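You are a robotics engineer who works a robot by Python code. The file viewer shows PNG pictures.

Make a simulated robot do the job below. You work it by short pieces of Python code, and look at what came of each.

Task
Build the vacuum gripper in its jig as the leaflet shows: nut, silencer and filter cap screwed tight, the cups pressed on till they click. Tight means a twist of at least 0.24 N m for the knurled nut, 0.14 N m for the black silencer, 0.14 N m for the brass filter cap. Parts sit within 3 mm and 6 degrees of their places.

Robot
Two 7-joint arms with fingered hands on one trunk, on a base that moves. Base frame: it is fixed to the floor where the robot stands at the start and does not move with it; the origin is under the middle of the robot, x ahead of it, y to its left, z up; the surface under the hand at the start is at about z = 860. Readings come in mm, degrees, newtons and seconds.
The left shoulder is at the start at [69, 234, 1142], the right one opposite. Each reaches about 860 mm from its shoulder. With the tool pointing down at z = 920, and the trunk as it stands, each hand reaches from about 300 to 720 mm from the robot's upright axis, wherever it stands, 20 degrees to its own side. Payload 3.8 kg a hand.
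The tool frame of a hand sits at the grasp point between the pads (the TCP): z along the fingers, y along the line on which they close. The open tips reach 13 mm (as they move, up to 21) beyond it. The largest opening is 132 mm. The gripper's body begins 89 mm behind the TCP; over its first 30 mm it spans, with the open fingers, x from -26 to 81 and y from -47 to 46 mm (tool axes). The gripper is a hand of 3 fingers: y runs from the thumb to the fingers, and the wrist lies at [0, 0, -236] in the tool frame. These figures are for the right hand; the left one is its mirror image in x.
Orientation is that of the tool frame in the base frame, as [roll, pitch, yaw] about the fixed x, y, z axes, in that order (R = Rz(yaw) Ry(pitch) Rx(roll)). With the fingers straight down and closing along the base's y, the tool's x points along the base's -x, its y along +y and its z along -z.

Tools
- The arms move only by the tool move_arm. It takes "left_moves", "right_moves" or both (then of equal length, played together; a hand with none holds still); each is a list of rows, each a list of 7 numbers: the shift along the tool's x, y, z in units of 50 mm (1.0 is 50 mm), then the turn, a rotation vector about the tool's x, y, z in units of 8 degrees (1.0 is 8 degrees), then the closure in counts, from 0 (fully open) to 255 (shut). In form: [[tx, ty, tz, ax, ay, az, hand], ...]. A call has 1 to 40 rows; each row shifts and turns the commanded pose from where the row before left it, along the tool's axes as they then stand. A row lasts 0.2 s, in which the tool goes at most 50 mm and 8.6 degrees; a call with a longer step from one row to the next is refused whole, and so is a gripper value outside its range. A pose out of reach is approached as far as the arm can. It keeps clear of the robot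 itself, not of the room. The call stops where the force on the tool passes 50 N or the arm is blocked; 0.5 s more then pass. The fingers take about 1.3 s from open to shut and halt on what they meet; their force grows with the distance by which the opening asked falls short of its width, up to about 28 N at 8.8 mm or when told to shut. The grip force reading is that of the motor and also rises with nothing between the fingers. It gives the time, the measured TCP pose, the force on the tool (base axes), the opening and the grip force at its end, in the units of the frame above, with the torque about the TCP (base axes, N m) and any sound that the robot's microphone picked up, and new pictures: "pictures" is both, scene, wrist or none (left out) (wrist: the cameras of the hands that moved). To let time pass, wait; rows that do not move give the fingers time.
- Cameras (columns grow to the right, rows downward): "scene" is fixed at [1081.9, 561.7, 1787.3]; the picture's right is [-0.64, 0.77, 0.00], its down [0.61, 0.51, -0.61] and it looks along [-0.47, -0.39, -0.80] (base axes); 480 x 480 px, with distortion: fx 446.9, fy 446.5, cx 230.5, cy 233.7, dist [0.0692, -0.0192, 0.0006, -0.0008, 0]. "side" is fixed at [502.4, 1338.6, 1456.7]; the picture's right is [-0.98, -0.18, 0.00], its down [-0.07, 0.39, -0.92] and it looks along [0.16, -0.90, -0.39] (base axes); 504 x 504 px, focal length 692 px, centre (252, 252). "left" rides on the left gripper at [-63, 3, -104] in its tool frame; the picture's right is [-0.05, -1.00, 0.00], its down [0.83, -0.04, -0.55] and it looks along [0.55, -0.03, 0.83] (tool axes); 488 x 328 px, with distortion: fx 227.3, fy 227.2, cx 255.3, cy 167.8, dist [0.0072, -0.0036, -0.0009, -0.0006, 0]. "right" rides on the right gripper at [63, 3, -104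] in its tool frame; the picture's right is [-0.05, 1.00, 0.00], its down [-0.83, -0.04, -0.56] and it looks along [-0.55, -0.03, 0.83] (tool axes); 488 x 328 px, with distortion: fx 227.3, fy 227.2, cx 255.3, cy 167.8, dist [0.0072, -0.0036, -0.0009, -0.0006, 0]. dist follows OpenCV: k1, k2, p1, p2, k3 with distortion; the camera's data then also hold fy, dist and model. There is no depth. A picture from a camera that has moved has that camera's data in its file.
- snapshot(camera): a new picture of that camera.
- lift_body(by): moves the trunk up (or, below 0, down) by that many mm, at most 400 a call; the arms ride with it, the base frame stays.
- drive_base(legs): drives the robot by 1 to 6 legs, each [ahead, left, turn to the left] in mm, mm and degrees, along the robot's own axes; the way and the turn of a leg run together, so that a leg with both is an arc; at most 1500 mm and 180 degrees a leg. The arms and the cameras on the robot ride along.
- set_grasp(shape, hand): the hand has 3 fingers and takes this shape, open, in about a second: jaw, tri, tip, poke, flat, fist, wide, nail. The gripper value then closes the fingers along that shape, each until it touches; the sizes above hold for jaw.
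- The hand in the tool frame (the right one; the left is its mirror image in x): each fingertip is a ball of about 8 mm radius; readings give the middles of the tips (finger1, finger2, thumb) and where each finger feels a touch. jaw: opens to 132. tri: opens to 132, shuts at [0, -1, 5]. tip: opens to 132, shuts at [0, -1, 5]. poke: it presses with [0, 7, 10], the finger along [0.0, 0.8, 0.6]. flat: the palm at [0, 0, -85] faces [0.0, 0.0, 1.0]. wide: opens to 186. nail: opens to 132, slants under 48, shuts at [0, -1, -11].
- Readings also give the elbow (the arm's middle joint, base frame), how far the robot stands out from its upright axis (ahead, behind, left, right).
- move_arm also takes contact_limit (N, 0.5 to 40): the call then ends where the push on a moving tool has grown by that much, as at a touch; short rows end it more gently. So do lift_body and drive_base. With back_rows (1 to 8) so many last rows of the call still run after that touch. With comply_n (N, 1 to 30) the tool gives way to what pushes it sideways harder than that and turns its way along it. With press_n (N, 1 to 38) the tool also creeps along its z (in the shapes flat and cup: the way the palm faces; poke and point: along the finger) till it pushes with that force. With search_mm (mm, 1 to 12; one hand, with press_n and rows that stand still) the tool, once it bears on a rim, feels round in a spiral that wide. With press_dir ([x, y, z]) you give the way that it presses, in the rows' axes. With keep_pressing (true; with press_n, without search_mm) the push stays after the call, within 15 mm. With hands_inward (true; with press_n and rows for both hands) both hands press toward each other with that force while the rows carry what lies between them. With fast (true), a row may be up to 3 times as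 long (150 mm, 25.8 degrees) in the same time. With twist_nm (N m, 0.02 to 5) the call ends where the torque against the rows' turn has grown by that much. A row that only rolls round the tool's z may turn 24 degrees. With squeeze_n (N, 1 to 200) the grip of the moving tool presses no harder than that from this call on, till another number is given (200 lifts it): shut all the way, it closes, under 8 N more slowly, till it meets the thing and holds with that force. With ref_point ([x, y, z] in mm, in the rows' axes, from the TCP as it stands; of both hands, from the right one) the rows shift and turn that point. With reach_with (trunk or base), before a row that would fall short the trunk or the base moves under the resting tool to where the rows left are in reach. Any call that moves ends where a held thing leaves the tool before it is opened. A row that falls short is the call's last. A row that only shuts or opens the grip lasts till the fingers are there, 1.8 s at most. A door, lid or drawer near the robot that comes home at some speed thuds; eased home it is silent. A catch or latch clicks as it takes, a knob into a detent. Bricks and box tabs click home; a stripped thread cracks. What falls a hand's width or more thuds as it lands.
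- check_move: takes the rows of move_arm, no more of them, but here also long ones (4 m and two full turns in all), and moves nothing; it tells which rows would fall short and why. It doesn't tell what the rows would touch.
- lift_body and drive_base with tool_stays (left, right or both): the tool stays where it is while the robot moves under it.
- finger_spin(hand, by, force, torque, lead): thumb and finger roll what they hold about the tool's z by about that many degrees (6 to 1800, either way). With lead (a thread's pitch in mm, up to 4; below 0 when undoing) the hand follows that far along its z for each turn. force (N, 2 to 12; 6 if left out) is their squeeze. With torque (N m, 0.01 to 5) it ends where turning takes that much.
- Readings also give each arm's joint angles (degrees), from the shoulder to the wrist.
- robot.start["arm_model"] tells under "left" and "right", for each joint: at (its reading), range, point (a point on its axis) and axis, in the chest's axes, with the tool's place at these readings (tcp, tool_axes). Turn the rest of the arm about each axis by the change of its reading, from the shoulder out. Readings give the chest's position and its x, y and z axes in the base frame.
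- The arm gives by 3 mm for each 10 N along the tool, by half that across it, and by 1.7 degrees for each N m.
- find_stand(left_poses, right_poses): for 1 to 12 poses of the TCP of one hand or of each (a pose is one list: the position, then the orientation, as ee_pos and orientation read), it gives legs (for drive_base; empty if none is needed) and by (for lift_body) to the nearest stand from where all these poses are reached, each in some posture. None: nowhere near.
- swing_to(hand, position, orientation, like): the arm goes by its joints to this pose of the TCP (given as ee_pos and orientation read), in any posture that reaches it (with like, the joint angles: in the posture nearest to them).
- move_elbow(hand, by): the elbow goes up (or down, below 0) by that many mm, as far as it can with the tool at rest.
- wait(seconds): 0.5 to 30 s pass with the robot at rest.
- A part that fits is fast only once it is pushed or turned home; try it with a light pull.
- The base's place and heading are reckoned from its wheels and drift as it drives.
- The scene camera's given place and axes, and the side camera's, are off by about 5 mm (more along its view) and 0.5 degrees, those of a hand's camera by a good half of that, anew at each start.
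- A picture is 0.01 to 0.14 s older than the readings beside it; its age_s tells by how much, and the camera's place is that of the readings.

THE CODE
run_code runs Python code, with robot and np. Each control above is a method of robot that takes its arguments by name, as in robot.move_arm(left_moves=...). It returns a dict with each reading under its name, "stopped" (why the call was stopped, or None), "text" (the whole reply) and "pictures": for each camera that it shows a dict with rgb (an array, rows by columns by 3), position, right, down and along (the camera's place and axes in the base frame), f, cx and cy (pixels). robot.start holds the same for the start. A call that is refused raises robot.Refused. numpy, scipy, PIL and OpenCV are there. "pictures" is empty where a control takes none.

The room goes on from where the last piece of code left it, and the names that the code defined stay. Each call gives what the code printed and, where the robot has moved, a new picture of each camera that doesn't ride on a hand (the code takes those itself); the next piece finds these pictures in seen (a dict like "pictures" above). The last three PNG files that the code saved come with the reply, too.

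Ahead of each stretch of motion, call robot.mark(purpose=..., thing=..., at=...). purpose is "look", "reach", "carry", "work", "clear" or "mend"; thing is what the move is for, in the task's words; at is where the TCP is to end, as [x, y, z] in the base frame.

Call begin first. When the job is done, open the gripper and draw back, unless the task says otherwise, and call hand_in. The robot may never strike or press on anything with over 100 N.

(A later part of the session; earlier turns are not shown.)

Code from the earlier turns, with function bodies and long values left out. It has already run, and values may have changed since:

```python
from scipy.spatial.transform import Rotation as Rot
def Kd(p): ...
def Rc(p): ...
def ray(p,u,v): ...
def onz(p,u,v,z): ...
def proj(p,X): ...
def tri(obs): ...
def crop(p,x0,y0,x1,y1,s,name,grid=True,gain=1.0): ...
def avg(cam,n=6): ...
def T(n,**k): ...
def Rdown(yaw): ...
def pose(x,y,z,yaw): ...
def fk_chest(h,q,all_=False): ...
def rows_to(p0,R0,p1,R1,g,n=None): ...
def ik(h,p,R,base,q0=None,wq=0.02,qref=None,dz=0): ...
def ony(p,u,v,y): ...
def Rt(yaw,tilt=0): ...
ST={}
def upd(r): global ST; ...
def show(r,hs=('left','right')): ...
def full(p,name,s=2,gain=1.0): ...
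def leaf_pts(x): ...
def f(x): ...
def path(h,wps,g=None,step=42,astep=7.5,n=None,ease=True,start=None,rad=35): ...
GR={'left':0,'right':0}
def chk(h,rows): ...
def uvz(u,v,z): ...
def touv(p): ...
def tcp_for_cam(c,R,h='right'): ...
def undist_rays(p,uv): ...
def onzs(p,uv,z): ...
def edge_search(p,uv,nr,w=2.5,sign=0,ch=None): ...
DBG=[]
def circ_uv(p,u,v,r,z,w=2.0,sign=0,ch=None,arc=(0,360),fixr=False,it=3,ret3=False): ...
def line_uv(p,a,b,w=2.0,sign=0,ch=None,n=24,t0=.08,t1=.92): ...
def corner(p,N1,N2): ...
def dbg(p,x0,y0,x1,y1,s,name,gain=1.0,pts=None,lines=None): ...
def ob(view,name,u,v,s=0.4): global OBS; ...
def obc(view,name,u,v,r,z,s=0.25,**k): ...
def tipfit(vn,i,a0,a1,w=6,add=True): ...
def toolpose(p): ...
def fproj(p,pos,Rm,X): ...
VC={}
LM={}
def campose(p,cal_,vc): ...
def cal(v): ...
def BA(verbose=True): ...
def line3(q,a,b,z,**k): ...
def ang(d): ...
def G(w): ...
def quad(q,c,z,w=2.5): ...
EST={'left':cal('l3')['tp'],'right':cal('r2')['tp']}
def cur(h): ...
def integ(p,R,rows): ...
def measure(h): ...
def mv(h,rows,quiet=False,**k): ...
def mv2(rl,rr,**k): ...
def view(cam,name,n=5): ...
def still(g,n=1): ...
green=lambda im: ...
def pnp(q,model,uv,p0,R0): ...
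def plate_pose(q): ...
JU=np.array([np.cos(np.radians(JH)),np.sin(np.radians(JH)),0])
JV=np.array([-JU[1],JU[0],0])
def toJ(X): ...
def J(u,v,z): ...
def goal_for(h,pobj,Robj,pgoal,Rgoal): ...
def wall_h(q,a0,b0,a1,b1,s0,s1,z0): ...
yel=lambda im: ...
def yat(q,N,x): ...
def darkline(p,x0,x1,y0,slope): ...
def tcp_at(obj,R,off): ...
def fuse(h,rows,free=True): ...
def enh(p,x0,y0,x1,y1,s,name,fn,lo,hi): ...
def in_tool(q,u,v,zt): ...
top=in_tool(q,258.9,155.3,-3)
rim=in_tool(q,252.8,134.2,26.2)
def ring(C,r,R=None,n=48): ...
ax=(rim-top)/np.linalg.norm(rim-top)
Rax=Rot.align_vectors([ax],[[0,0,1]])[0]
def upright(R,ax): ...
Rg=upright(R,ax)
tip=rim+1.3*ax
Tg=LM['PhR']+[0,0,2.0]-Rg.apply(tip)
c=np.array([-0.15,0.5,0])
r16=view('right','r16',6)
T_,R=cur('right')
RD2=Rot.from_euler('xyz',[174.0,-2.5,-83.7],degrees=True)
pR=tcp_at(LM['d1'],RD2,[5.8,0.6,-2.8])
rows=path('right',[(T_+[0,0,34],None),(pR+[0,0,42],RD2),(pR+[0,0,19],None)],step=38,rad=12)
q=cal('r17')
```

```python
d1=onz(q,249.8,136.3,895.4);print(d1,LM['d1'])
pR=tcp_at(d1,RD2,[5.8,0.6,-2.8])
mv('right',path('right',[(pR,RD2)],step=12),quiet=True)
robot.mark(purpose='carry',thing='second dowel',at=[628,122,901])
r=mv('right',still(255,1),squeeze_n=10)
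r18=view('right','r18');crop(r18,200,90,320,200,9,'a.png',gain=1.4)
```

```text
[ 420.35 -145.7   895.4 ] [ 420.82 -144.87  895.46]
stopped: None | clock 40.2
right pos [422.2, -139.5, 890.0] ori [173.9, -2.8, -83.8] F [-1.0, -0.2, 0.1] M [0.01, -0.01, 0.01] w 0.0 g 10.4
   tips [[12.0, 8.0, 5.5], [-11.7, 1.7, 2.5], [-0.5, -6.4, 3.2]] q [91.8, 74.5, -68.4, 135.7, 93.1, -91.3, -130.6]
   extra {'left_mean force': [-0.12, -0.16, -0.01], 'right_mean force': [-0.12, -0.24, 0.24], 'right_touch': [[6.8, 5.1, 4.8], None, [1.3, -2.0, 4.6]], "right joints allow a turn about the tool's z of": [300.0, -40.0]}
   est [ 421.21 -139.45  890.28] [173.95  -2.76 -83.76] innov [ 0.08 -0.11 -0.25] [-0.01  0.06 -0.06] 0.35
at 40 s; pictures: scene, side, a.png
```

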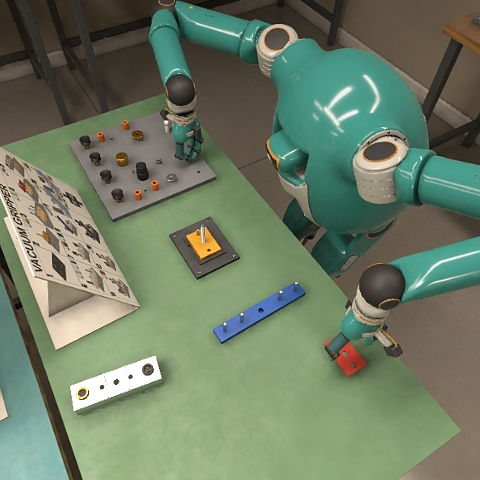

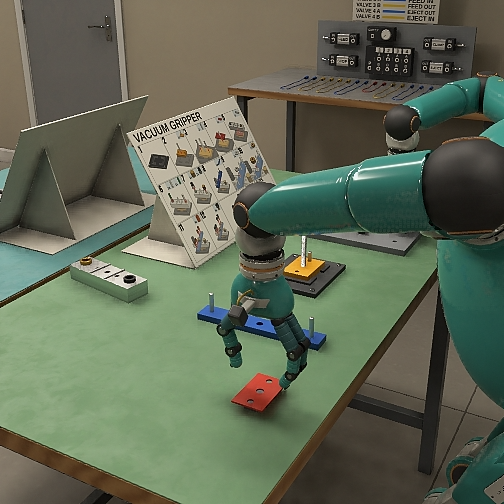

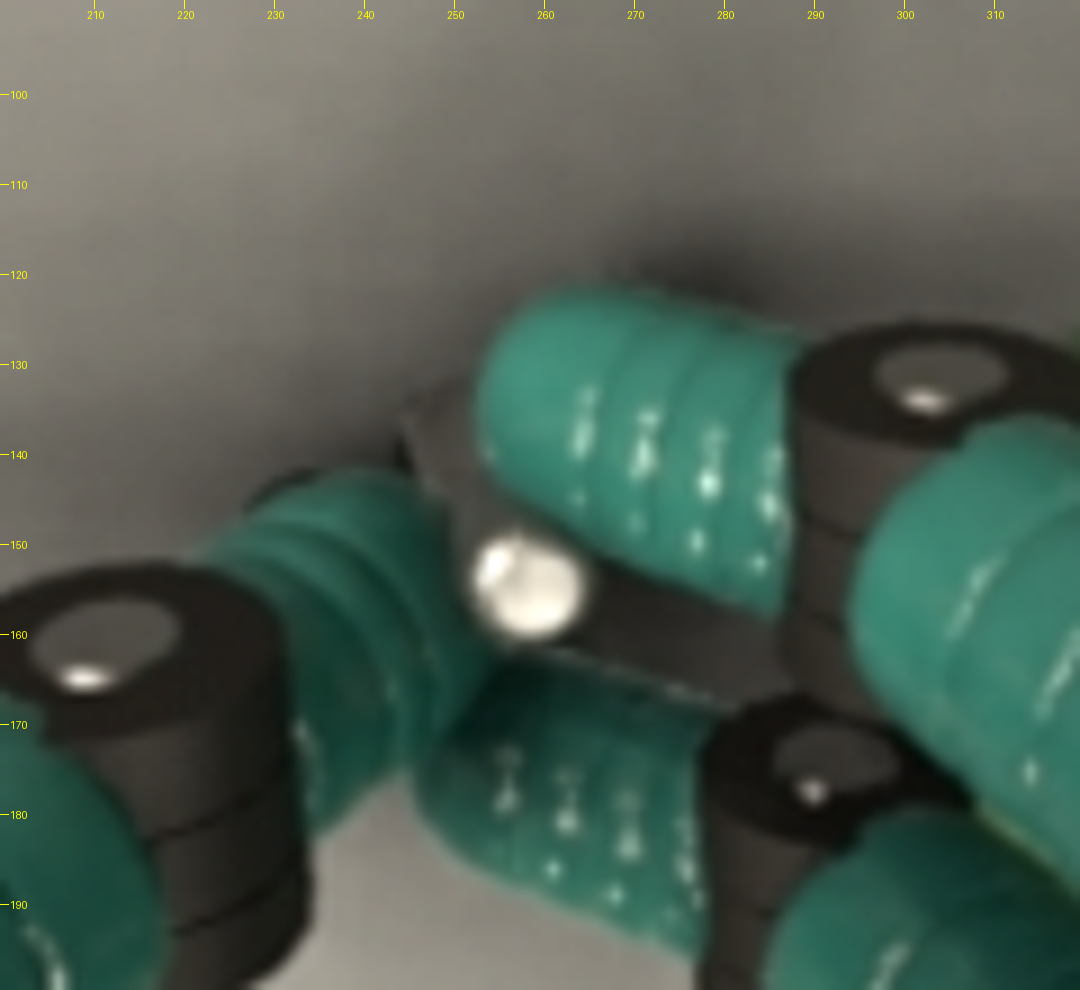

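```python
T_,R=cur('right');RD3=Rot.from_euler('xyz',[172.0,-2.5,-95],degrees=True)
pH=tcp_at(LM['PhL']+[0,0,13],RD3,[3.5,-1.5,26]);print(pH)
rows=path('right',[(T_+[0,0,14],None)],n=2,ease=False)
rows+=path('right',[(T_+[0,0,50],None),(np.r_[pH[:2]-50*JV[:2]-12*JU[:2],995],RD3),(np.r_[pH[:2],995],None),(pH,None)],step=38,rad=18,start=(T_+[0,0,14],R))
if chk('right',rows): mv('right',rows)
r19=view('right','r19',14);full(r19,'a.png',3,1.2);crop(r19,225,105,285,170,16,'b.png',gain=1.4);D19=view('side','D19',14);crop(D19,275,230,320,280,20,'c.png',gain=1.3)
```

```text
[631.45 123.66 923.76]
15 rows: every row is in reach
right fingertips at the last pose, as now bent (base frame): [[621.0, 112.0, 921.0], [629.0, 136.0, 922.0], [637.0, 123.0, 922.0]]
stopped: None | clock 43.6
right pos [630.4, 124.3, 926.9] ori [171.9, -2.3, -94.8] F [-0.5, 0.0, -0.2] M [-0.02, -0.02, 0.03] w 0.0 g 9.8
   tips [[12.0, 8.0, 5.5], [-11.7, 1.7, 2.5], [-0.3, -8.5, 3.7]] q [114.4, 14.7, -73.8, 76.4, 98.8, -96.1, -115.8]
   extra {'right_touch': [[6.4, 3.6, 5.0], None, [1.9, -2.0, 3.9]], "right joints allow a turn about the tool's z of": [310.0, -50.0]}
   est [630.81 125.11 926.47] [171.98  -2.31 -94.75] innov [-0.64  1.45  2.71] [0.19 0.01 0.25] 1.0
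at 44 s; pictures: scene, side, a.png, b.png, c.png
```

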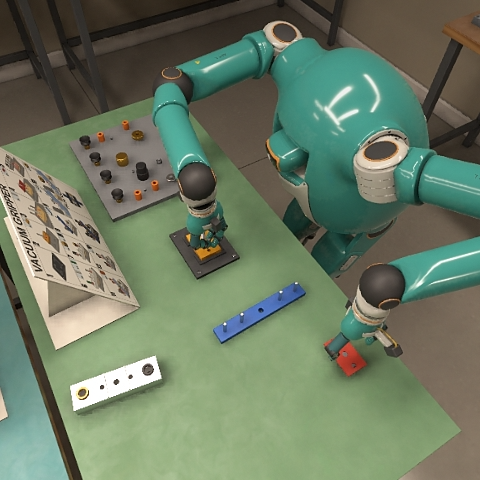

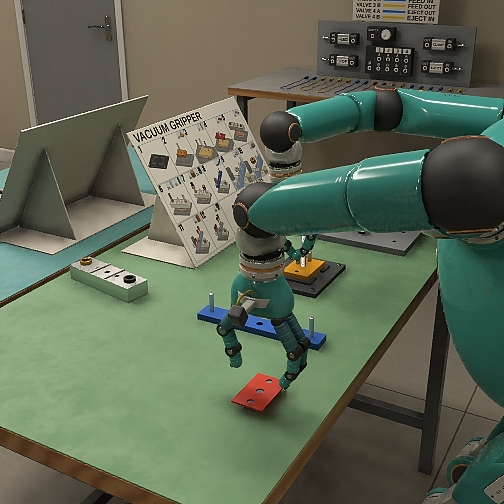

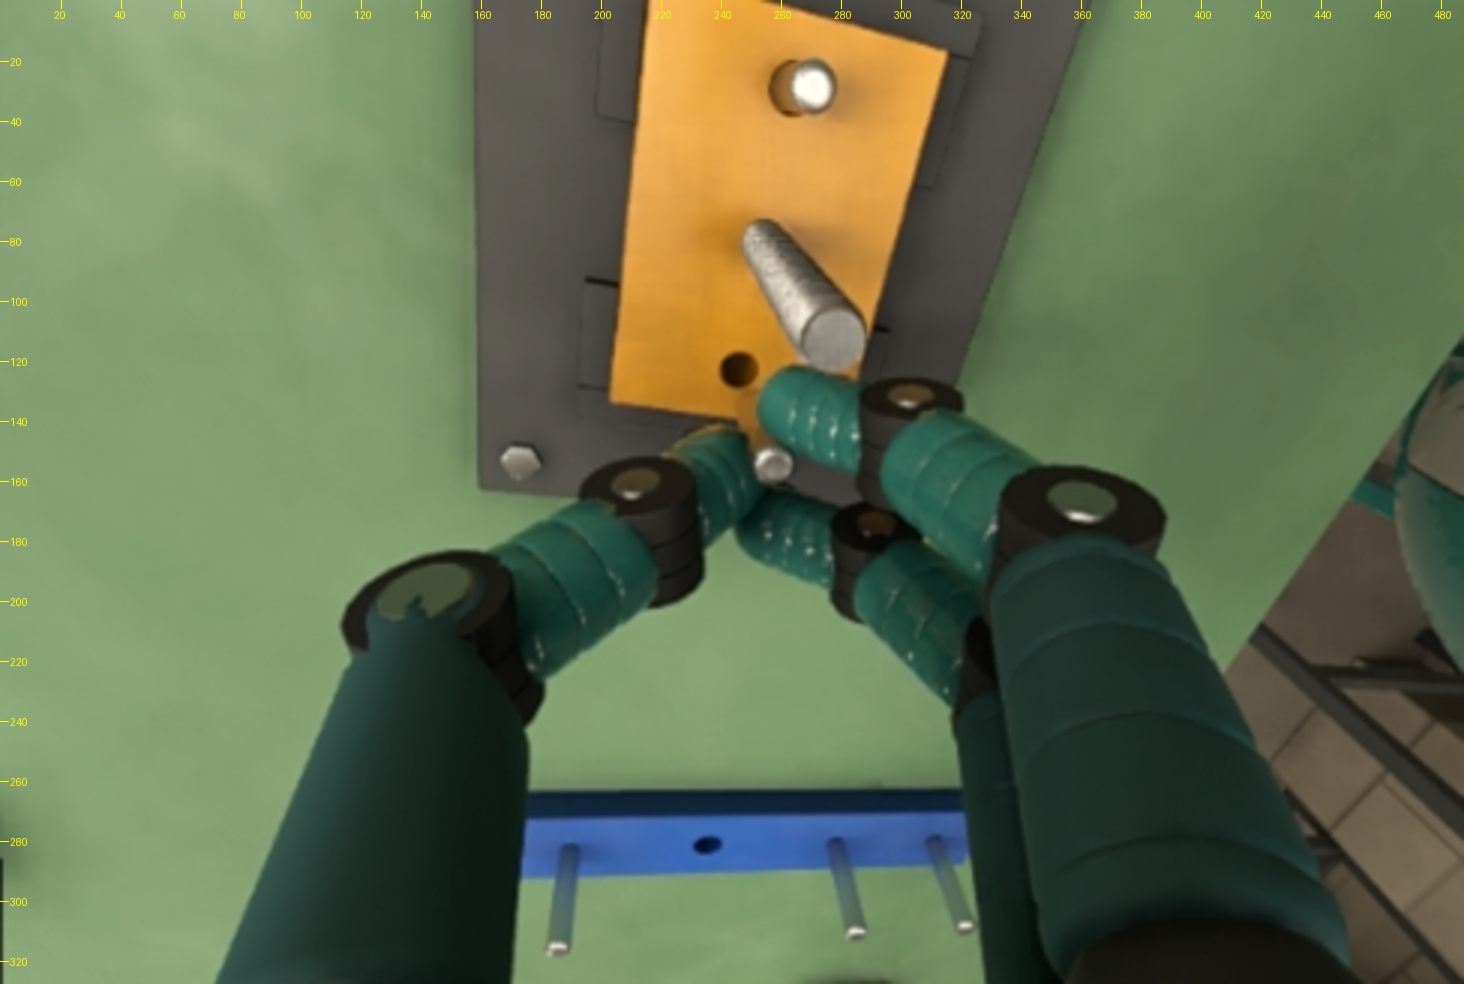

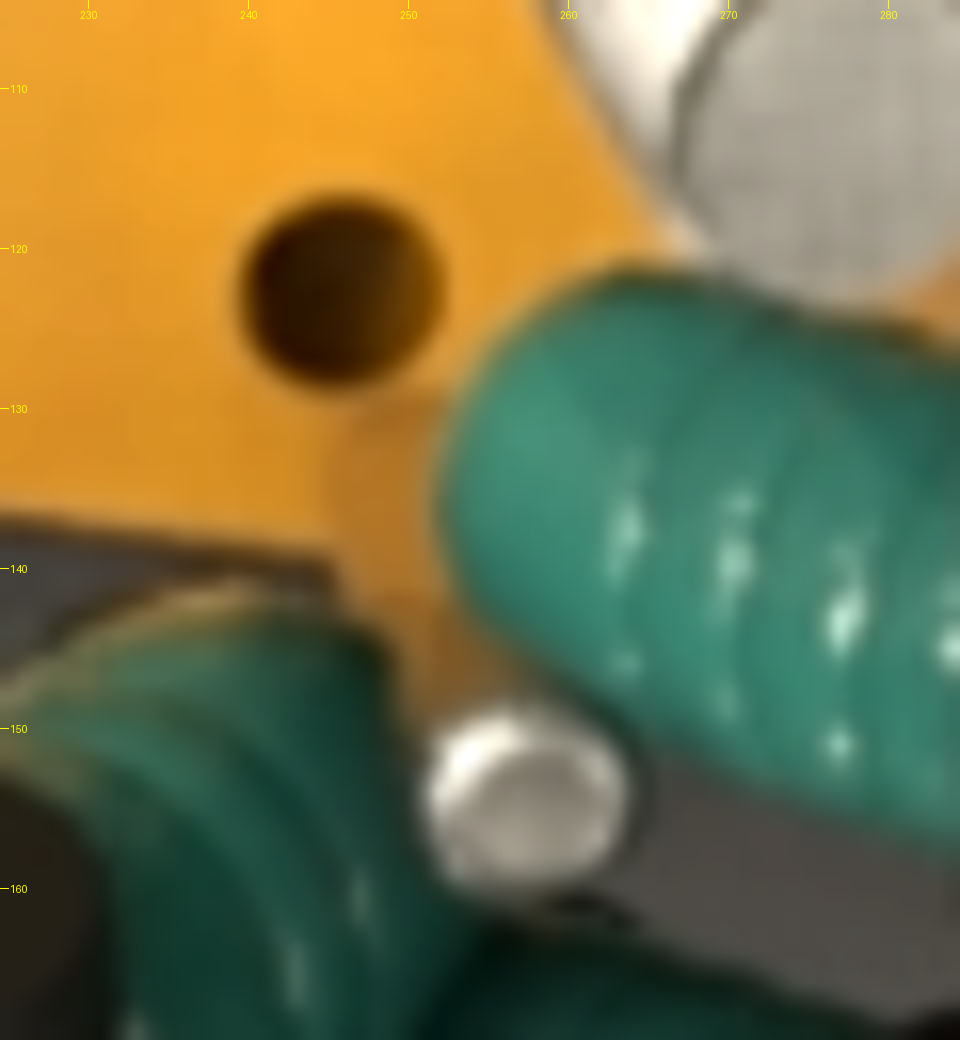

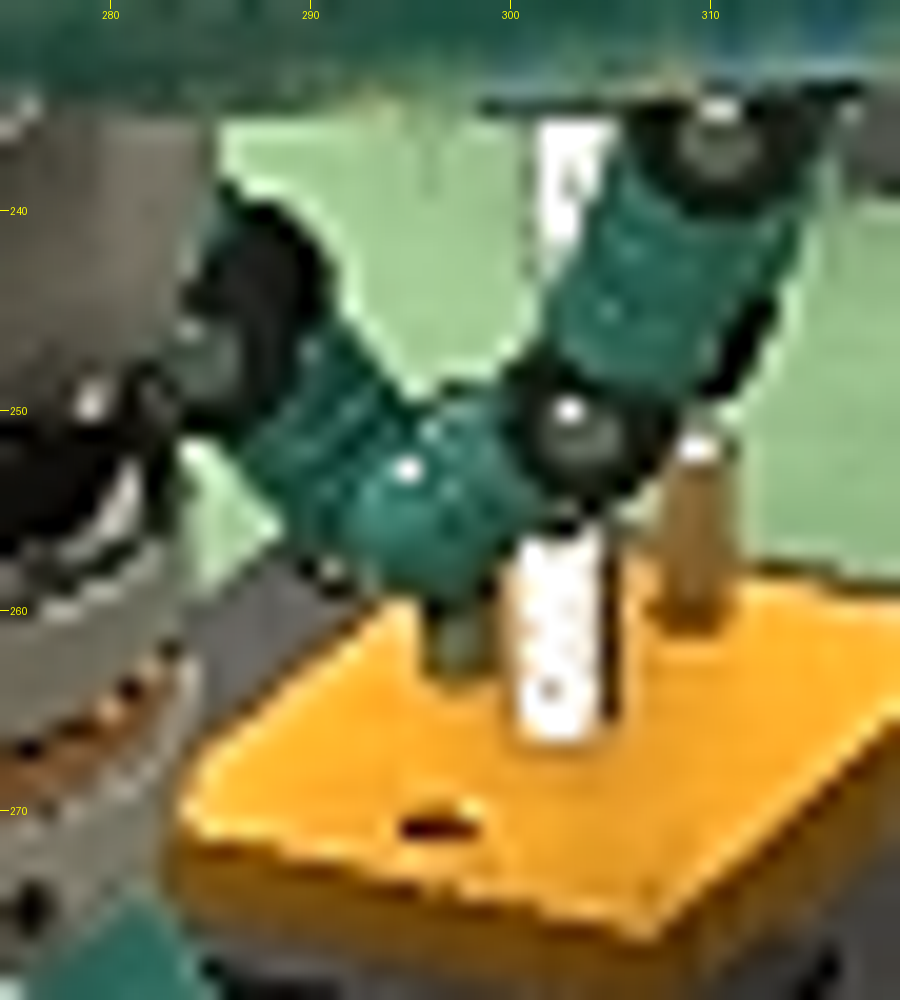

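```python
q18=cal('r18');T_,R=q18['tp'];zt=R.inv().apply(onz(q18,258.5,155,895.4)-T_)[2];print('top z in tool',zt)
DBG.clear()
obc('r19','PhL',245.8,122.6,4.3,885);obc('r19','Pst',277.3,113.3,3.7,951.7);obc('r19','bh',235.3,281.3,5.4,872,s=.3)
q=cal('r19');N1=line_uv(q,(215,3),(203,132),ch=yel);N2=line_uv(q,(204,133.5),(243,139),ch=yel);N3=line_uv(q,(315.5,19),(289,105),ch=yel);N4=line_uv(q,(262,2.5),(315,17))
ob('r19','PB',*corner(q,N1,N2),.3);ob('r19','PD',*corner(q,N3,N4),.3);ob('r19','jC',158.8,162.6,.45)
obc('r19','DR',270.7,28.5,2.7,904,w=1.2)
BA(False);q=cal('r19');EST['right']=q['tp'];print(VC['r19'],LM['PhL'],LM['PhR'],LM['Pst'],toJ(onz(q,270.7,28.5,904.3)),toJ(LM['PhR']))
top=in_tool(q,258,155.3,zt);rim=in_tool(q,251.2,135,zt+28.9);print(top,rim,np.degrees((rim-top)[:2]/29))
T_,R=q['tp'];ax=(rim-top)/np.linalg.norm(rim-top);Rax=Rot.align_vectors([ax],[[0,0,1]])[0];tip=rim+1.3*ax
print(proj(cal('D19'),T_+R.apply(tip)))
dbg(q,235,110,275,165,20,'a.png',1.5,lines=[proj(q,ring(T_+R.apply(c),r_,R*Rax)) for c,r_ in[(top,2.6),(top+1.3*ax,4),(rim,4)]]+[proj(q,ring(LM['PhL'],4.3))])
Rg=upright(R,ax);Tg=LM['PhL']+[0,0,2.5]-Rg.apply(tip);print(Tg,Rg.as_euler('xyz',degrees=True))
```

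```text
top z in tool -4.560968419901776
r19 PhL [245.89 122.92] d [0.09 0.32] r 4.25 e 0.09
r19 Pst [276.9  113.54] d [-0.4   0.24] r 4.12 e 0.37
r19 bh [235.44 281.25] d [ 0.14 -0.05] r 5.34 e 0.01
r19 DR [270.2   29.19] d [-0.5   0.69] r 2.91 e 0.29
cost 135.4 dof 280
left [-2.32  1.13 -6.86  0.38 -0.22  0.09] +- [0.32 0.34 0.39 0.09 0.09 0.07]
right [ 1.61  1.28 -1.17  0.01  0.01 -0.39] +- [0.29 0.29 0.4  0.07 0.06 0.06]
[-0.59  0.08 -0.39  0.01 -0.01  0.04] [628.97 119.15 884.96] [610.7   66.28 885.01] [619.81  92.72 951.83] [  0.01 -27.18 904.3 ] [  0.5  -26.95 885.01]
[ 5.35  2.93 -4.56] [ 3.24 -1.15 24.34] [-4.17 -8.05]
[[297.17 263.71]]
[631.63 123.93 912.72] [171.98  -4.14 -94.71]
at 44 s; pictures: a.png
```

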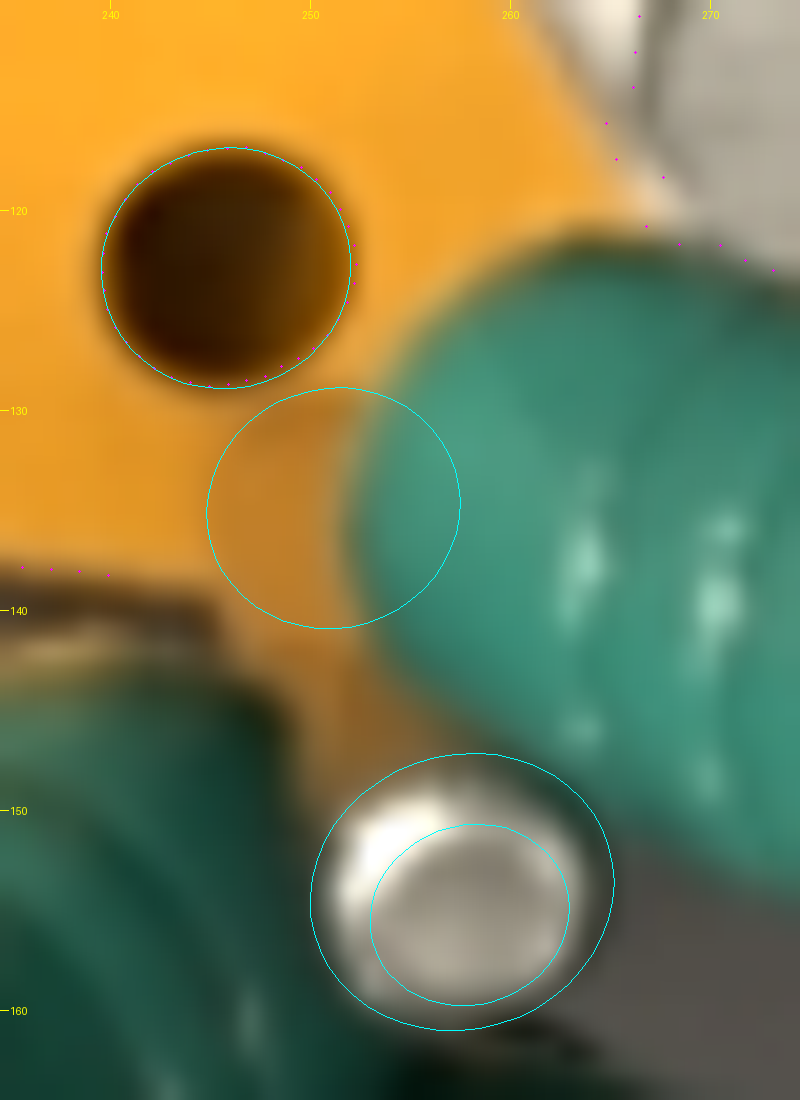

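```python
mv('right',path('right',[(Tg,Rg)],n=3),quiet=True)
r20=view('right','r20',12);q=cal('r20');T_,R=q['tp'];DBG.clear()
q=cal('r20');N1=line_uv(q,proj(q,LM['PB']*.2+LM['PC']*.8)[0],proj(q,LM['PB'])[0],ch=yel);
dbg(q,225,110,275,165,20,'a.png',1.5,lines=[proj(q,ring(T_+R.apply(c),r_,R*Rax)) for c,r_ in[(top,2.6),(rim,4)]]+[proj(q,ring(LM['PhL'],4.3))]);crop(q,225,110,275,165,20,'b.png',gain=1.5)
print(T_+R.apply(tip)-LM['PhL'],ST['right_ft_force'])
```

```text
[ 0.36 -0.54  2.  ] [0.2, -0.3, -1.1]
at 45 s; pictures: scene, side, a.png, b.png
```

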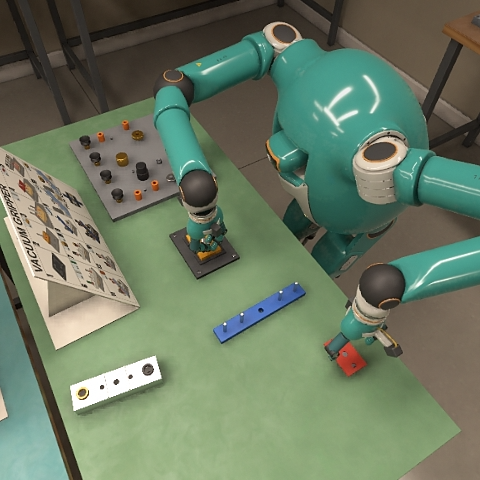

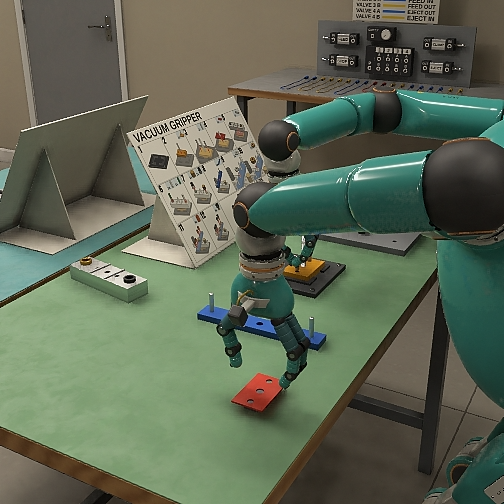

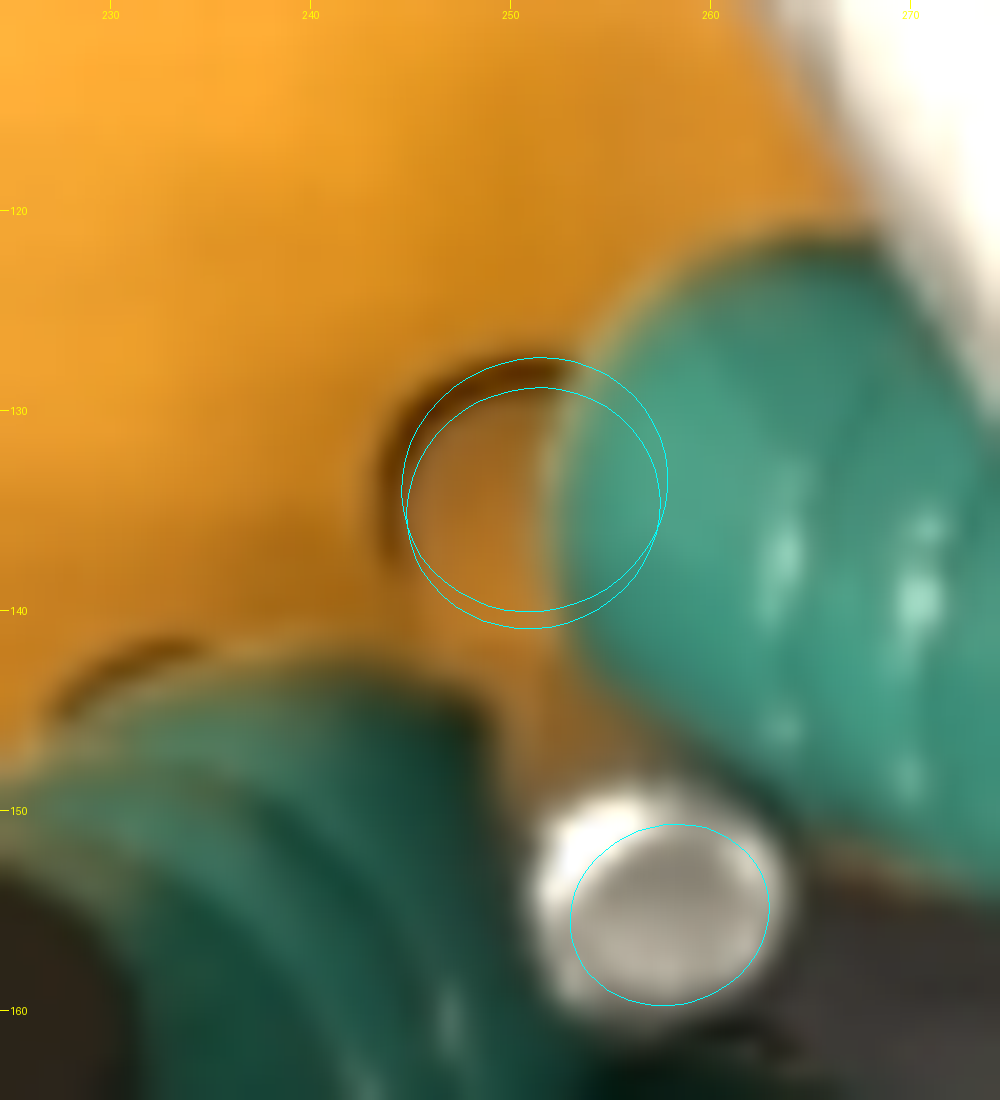

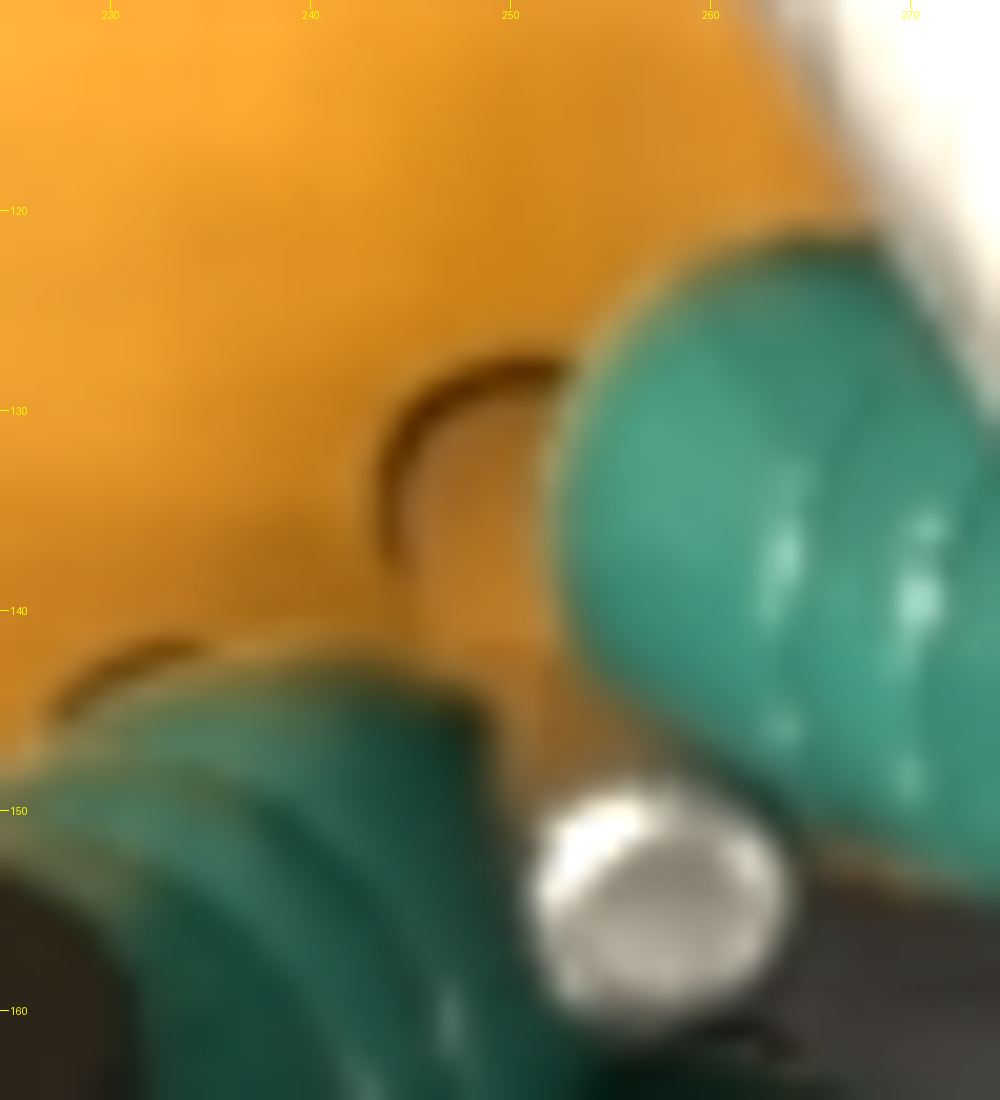

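```python
T_,R=cur('right');c=np.array([0.3,0.35,0])
robot.mark(purpose='work',thing='second dowel',at=(T_+c+[0,0,-12]).tolist())
rows=path('right',[(T_+c+[0,0,-0.5],None)],n=1)+path('right',[(T_+c+[0,0,-12.5],None)],n=5,ease=False,start=(T_+c+[0,0,-.5],R))
mv('right',rows,contact_limit=3)
r21=view('right','r21',8);q=cal('r21');T_,R=q['tp'];print(T_+R.apply(tip)-LM['PhL']);crop(q,215,100,305,180,12,'b.png',gain=1.5)
```

```text
stopped: None | clock 46.2
right pos [631.6, 123.9, 899.0] ori [172.0, -4.0, -94.6] F [0.1, 0.0, 1.3] M [0.02, 0.01, -0.03] w 0.0 g 10.2
   tips [[11.3, 7.6, 5.6], [-11.7, 1.7, 2.5], [-0.3, -8.5, 3.7]] q [114.2, 13.5, -77.2, 75.4, 98.1, -94.1, -115.9]
   extra {'right_touch': [[7.6, 4.2, 5.6], None, [1.3, -1.9, 4.6]], "right joints allow a turn about the tool's z of": [310.0, -50.0]}
   est [631.87 124.04 899.44] [171.98  -3.99 -94.65] innov [-0.76  0.63 -0.55] [ 0.09 -0.02  0.06] 0.55
[  0.25   0.17 -10.8 ]
at 46 s; pictures: scene, side, b.png
```

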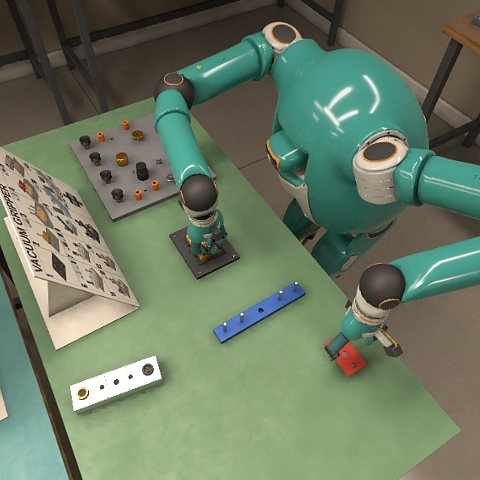

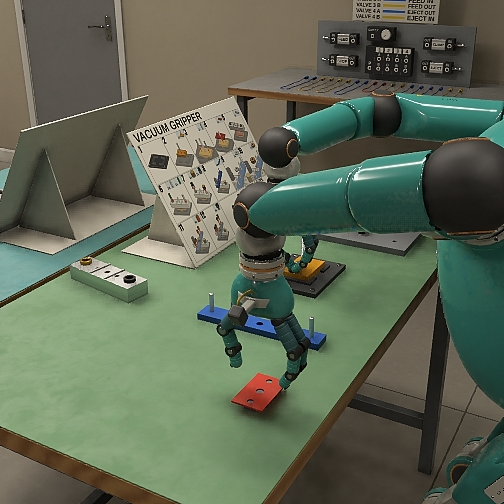

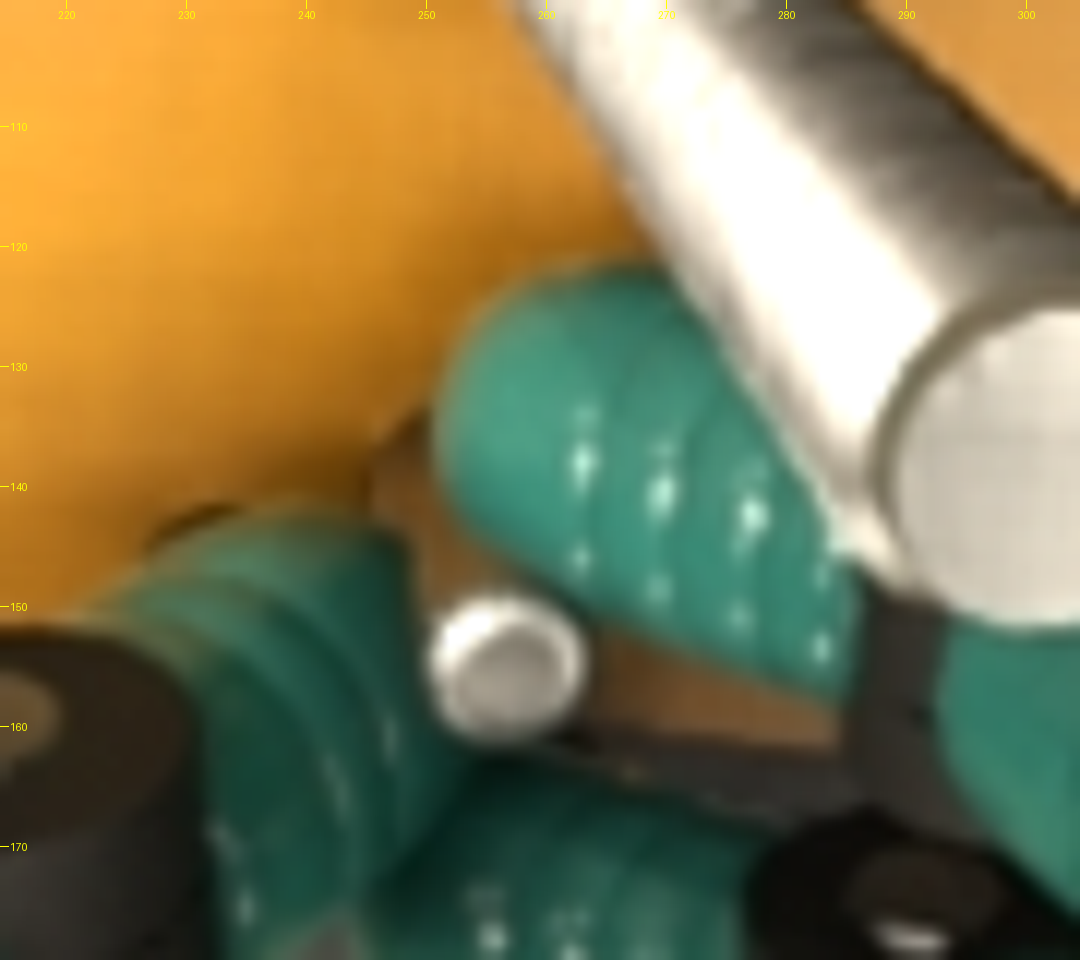

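```python
robot.mark(purpose='clear',thing='second dowel',at=(T_+[0,0,80]).tolist())
mv('right',still(G(16),1),quiet=True)
q=cal('l10');DBG.clear();zg=np.mean([LM[n][2] for n in('g1','g2','g3')])
cs=quad(q,[(222.5,63),(303,67.3),(286.3,173),(225.3,170.3)],zg);X=np.array([onz(q,*c,zg) for c in cs]);print(X,X.mean(0),np.linalg.norm(X-np.roll(X,1,0),axis=1),LM['g2'],LM['g3']-LM['g1'])
GK=X.mean(0);d=LM['g3']-LM['g1'];gh=np.degrees(np.arctan2(d[1],d[0]));print(gh)
EST['left']=q['tp']
T_,R=cur('right');RC=Rot.from_euler('xyz',[176,0,251],degrees=True)
pR=LM['white']+[0,0,24];pL=np.r_[GK[:2],zg+3.6]
rr=path('right',[(T_+[0,0,84],None),(np.r_[T_[:2]-60*JV[:2]-15*JU[:2],985],None),(pR+[0,0,25],RC),(pR,None)],g=G(24),step=42,rad=15)
rl=still(GR['left'],len(rr)-6)+path('left',[(pL,Rdown(gh+180))],g=G(60),n=6)
print(len(rr),robot.check_move(left_moves=rl,right_moves=rr)['text'])
```

```text
[[626.41 555.31 875.81]
 [673.15 539.11 875.81]
 [647.34 464.05 875.81]
 [600.31 480.29 875.81]] [636.8  509.69 875.81] [79.43 49.46 79.37 49.76] [636.77 509.49 875.79] [18.29 52.71 -0.06]
70.86376112245254
15 every row is in reach
left fingertips at the last pose, as now bent (base frame): [[604.0, 535.0, 872.0], [596.0, 513.0, 873.0], [679.0, 497.0, 874.0]]
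right fingertips at the last pose, as now bent (base frame): [[354.0, -282.0, 933.0], [363.0, -259.0, 933.0], [393.0, -283.0, 932.0]]
at 48 s; pictures: scene, side
```

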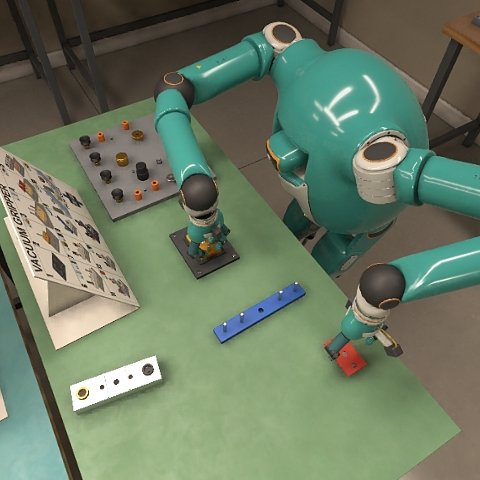

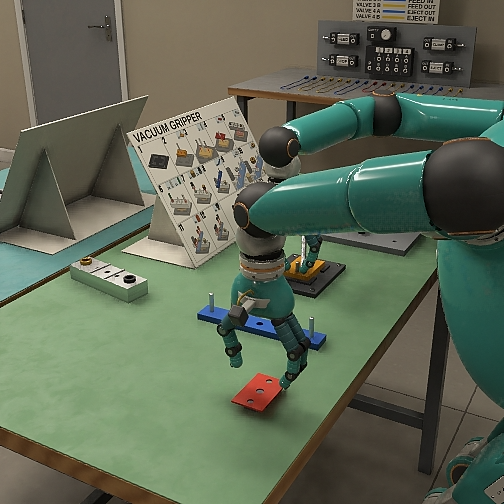

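```python
for w in rr[:4]: w[6]=G(16)
robot.mark(purpose='reach',thing='red gasket (left hand); the right hand clears to the white cartridge',at=pL.tolist())
mv2(rl,rr)
l22=view('left','l22');r22=view('right','r22');full(l22,'a.png',3);full(r22,'b.png',3,1.2)
```

```text
stopped: None | clock 51.2
left pos [638.0, 511.2, 878.8] ori [179.9, -0.1, -108.9] F [-0.1, -0.2, -0.5] M [0.04, -0.01, 0.0] w 60.2 g 0.0
   tips [[-11.4, 37.8, 5.1], [11.7, 38.2, 5.4], [-0.1, -38.5, 4.2]] q [92.0, 135.1, -97.8, 135.9, -84.7, 62.1, 26.2]
right pos [374.2, -274.8, 936.1] ori [176.0, 0.0, -109.2] F [-0.3, -0.1, 0.0] M [0.02, -0.01, -0.03] w 23.8 g 0.1
   tips [[11.8, 21.2, 5.1], [-12.1, 19.9, 5.2], [-0.2, -21.7, 4.3]] q [84.2, 103.6, -62.2, 127.2, 104.2, -84.7, -142.1]
   extra {"left joints allow a turn about the tool's z of": [190.0, -140.0], "right joints allow a turn about the tool's z of": [310.0, -30.0]}
left est [637.55 510.05 878.96] [ 179.97   -0.09 -109.02] innov [ 1.36  0.66 -0.83] [-0.13  0.11  0.22] 0.55
right est [ 373.77 -274.63  936.06] [ 176.03   -0.02 -109.18] innov [-1.57  1.75  0.06] [-0.03 -0.02 -0.18] 1.0
at 51 s; pictures: scene, side, a.png, b.png
```

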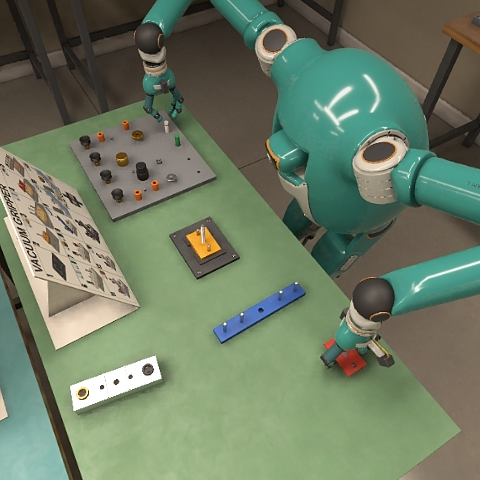

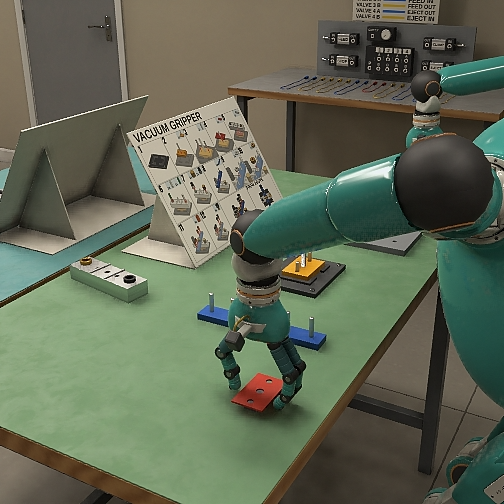

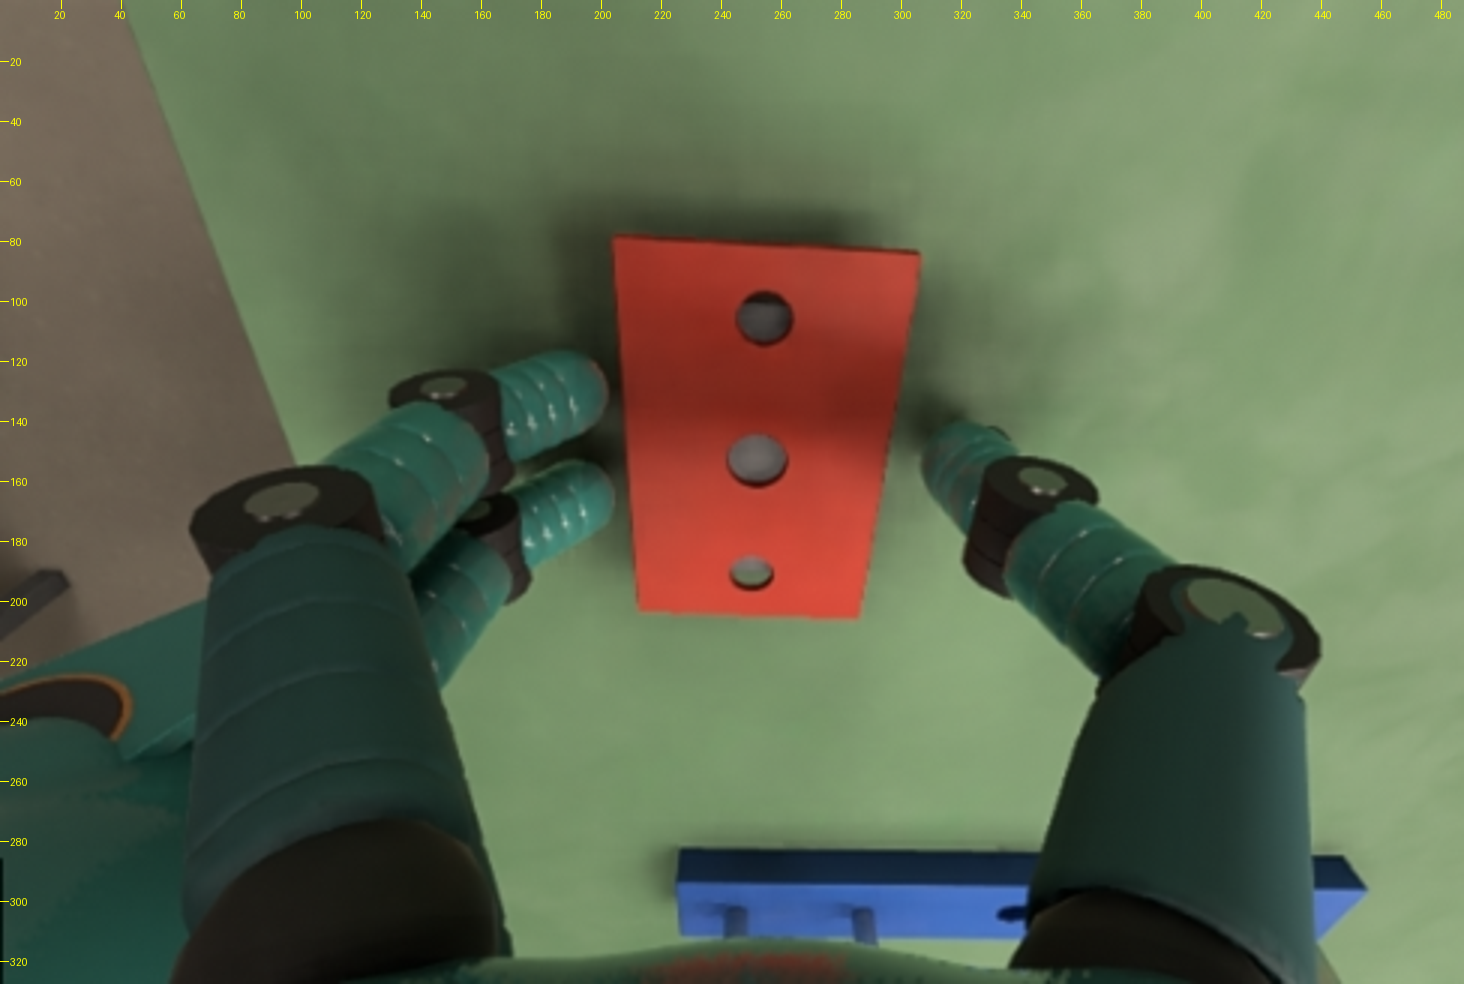

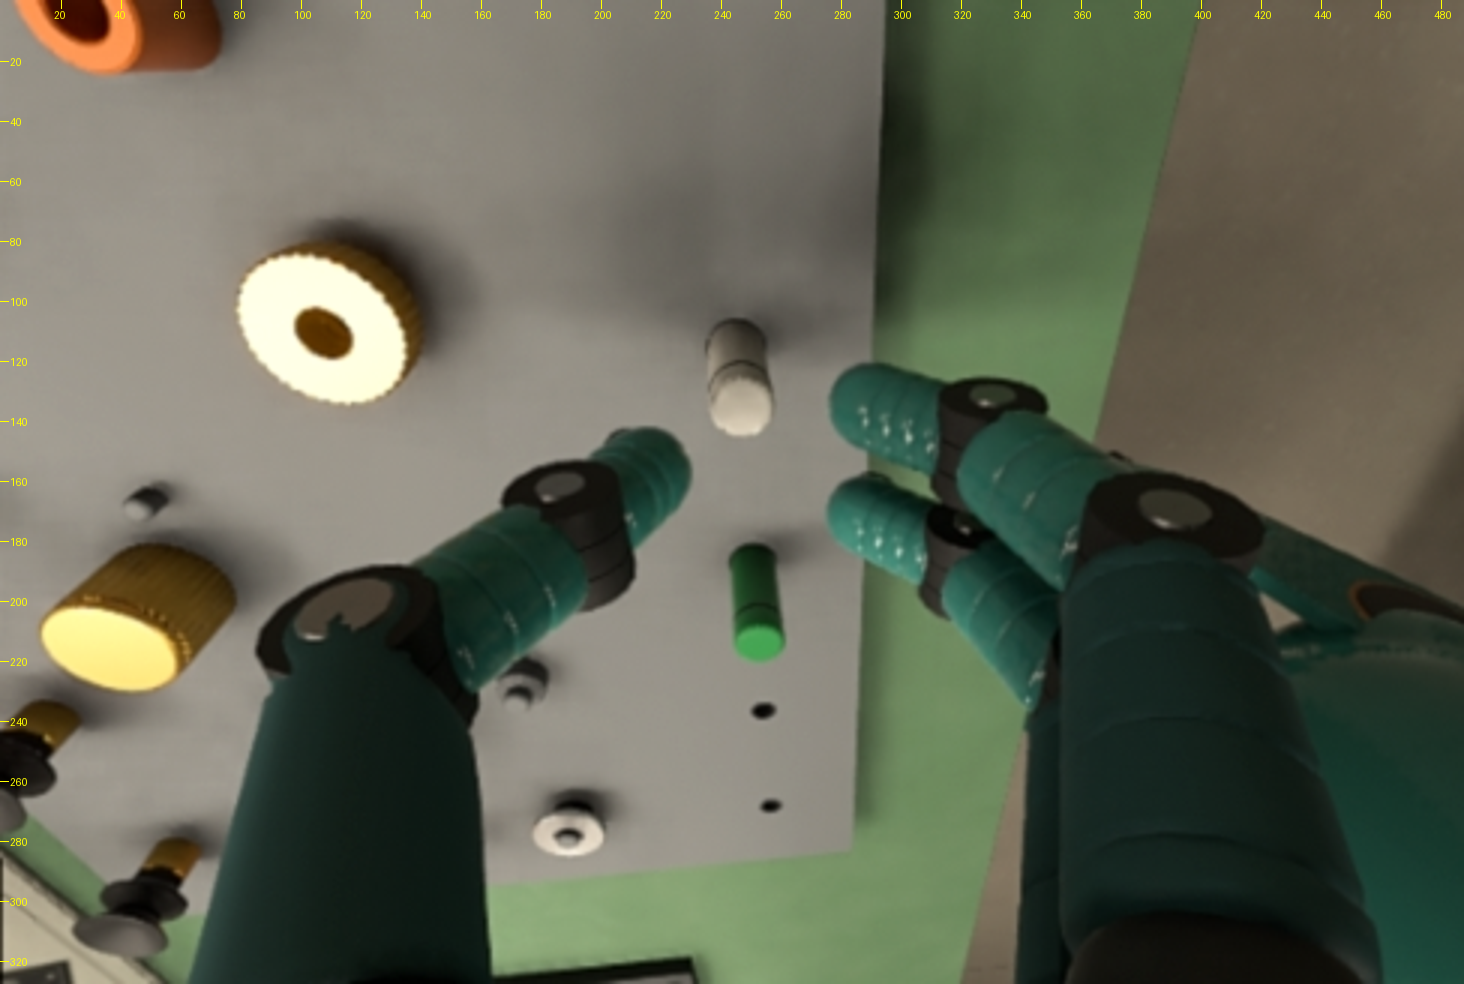

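```python
DBG.clear();q=cal('l22')
for n,uv,r_ in[('g3',(254.5,105.6),4.7),('g2',(252,153),5.6),('g1',(250.3,190.6),4.7)]: obc('l22',n,*uv,r_,875.8)
for n,uv,r_,z in[('white',(246.3,135.3),6.5,912.3),('green',(252.5,213.3),6.5,912.5),('nut',(107.3,110.5),4.9,891.5),('cap',(36,215.5),14.7,902),('washer',(188.8,277),13.2,887)]: obc('r22',n,*uv,r_,z)
BA(False)
for n in['g1','g2','g3','white','green','nut','cap','washer']: print(n,LM[n])
red=lambda im: im[...,0]-im[...,1]
GM=[[39.7,24.8,0],[39.7,-24.8,0],[-39.7,-24.8,0],[-39.7,24.8,0],[27.95,0,0],[0,0,0],[-27.95,0,0]]
def gasket_pose(q,c=[(203.8,78.5),(306.3,84.2),(285.8,205.4),(212.3,202.7)],hs=[(254.5,105.6),(252,153),(250.3,190.6)]):
    cs=quad(q,c,0,3);T_,R=q['tp']
    uv=[circ_uv(q,*h,r_,T_[2]-3.5)[0] for h,r_ in zip(hs,[4.7,5.6,4.7])]
    return pnp(q,GM,cs+uv,T_,Rot.from_euler('z',R.as_euler('xyz',degrees=True)[2]+180,degrees=True))
q=cal('l22');pp,Rp,e=gasket_pose(q);T_,R=q['tp'];print(pp,Rp.as_euler('xyz',degrees=True),e,R.inv().apply(pp-T_))
EST['left']=q['tp'];EST['right']=cal('r22')['tp']
```

```text
l22 g3 [254.44 106.04] d [-0.06  0.44] r 4.55 e 0.09
l22 g2 [252.   153.63] d [0.   0.63] r 5.54 e 0.12
l22 g1 [250.06 191.05] d [-0.24  0.45] r 4.51 e 0.11
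r22 white [246.55 135.59] d [0.25 0.29] r 6.37 e 0.20
r22 green [252.92 214.22] d [0.42 0.92] r 6.35 e 0.18
r22 nut [107.55 110.83] d [0.25 0.33] r 5.62 e 0.07
r22 cap [ 36.35 216.47] d [0.35 0.97] r 14.89 e 0.19
r22 washer [189.1  277.93] d [0.3  0.93] r 13.80 e 0.25
cost 147.5 dof 296
left [-2.33  1.07 -6.87  0.35 -0.21  0.06] +- [0.32 0.33 0.39 0.09 0.09 0.07]
right [ 1.73  1.17 -1.21 -0.01 -0.01 -0.42] +- [0.28 0.28 0.39 0.07 0.06 0.05]
g1 [627.23 483.38 875.86]
g2 [636.36 509.73 875.79]
g3 [645.52 536.25 875.79]
white [ 375.43 -277.43  910.74]
green [ 397.77 -211.62  910.91]
nut [ 454.52 -321.27  891.29]
cap [ 555.77 -275.36  901.93]
washer [ 512.69 -124.16  885.95]
[636.47 510.18 876.52] [ 0.1   0.04 70.89] 0.07753253446618548 [0.14 1.8  2.32]
at 51 s; pictures: none, as the robot has not moved
```

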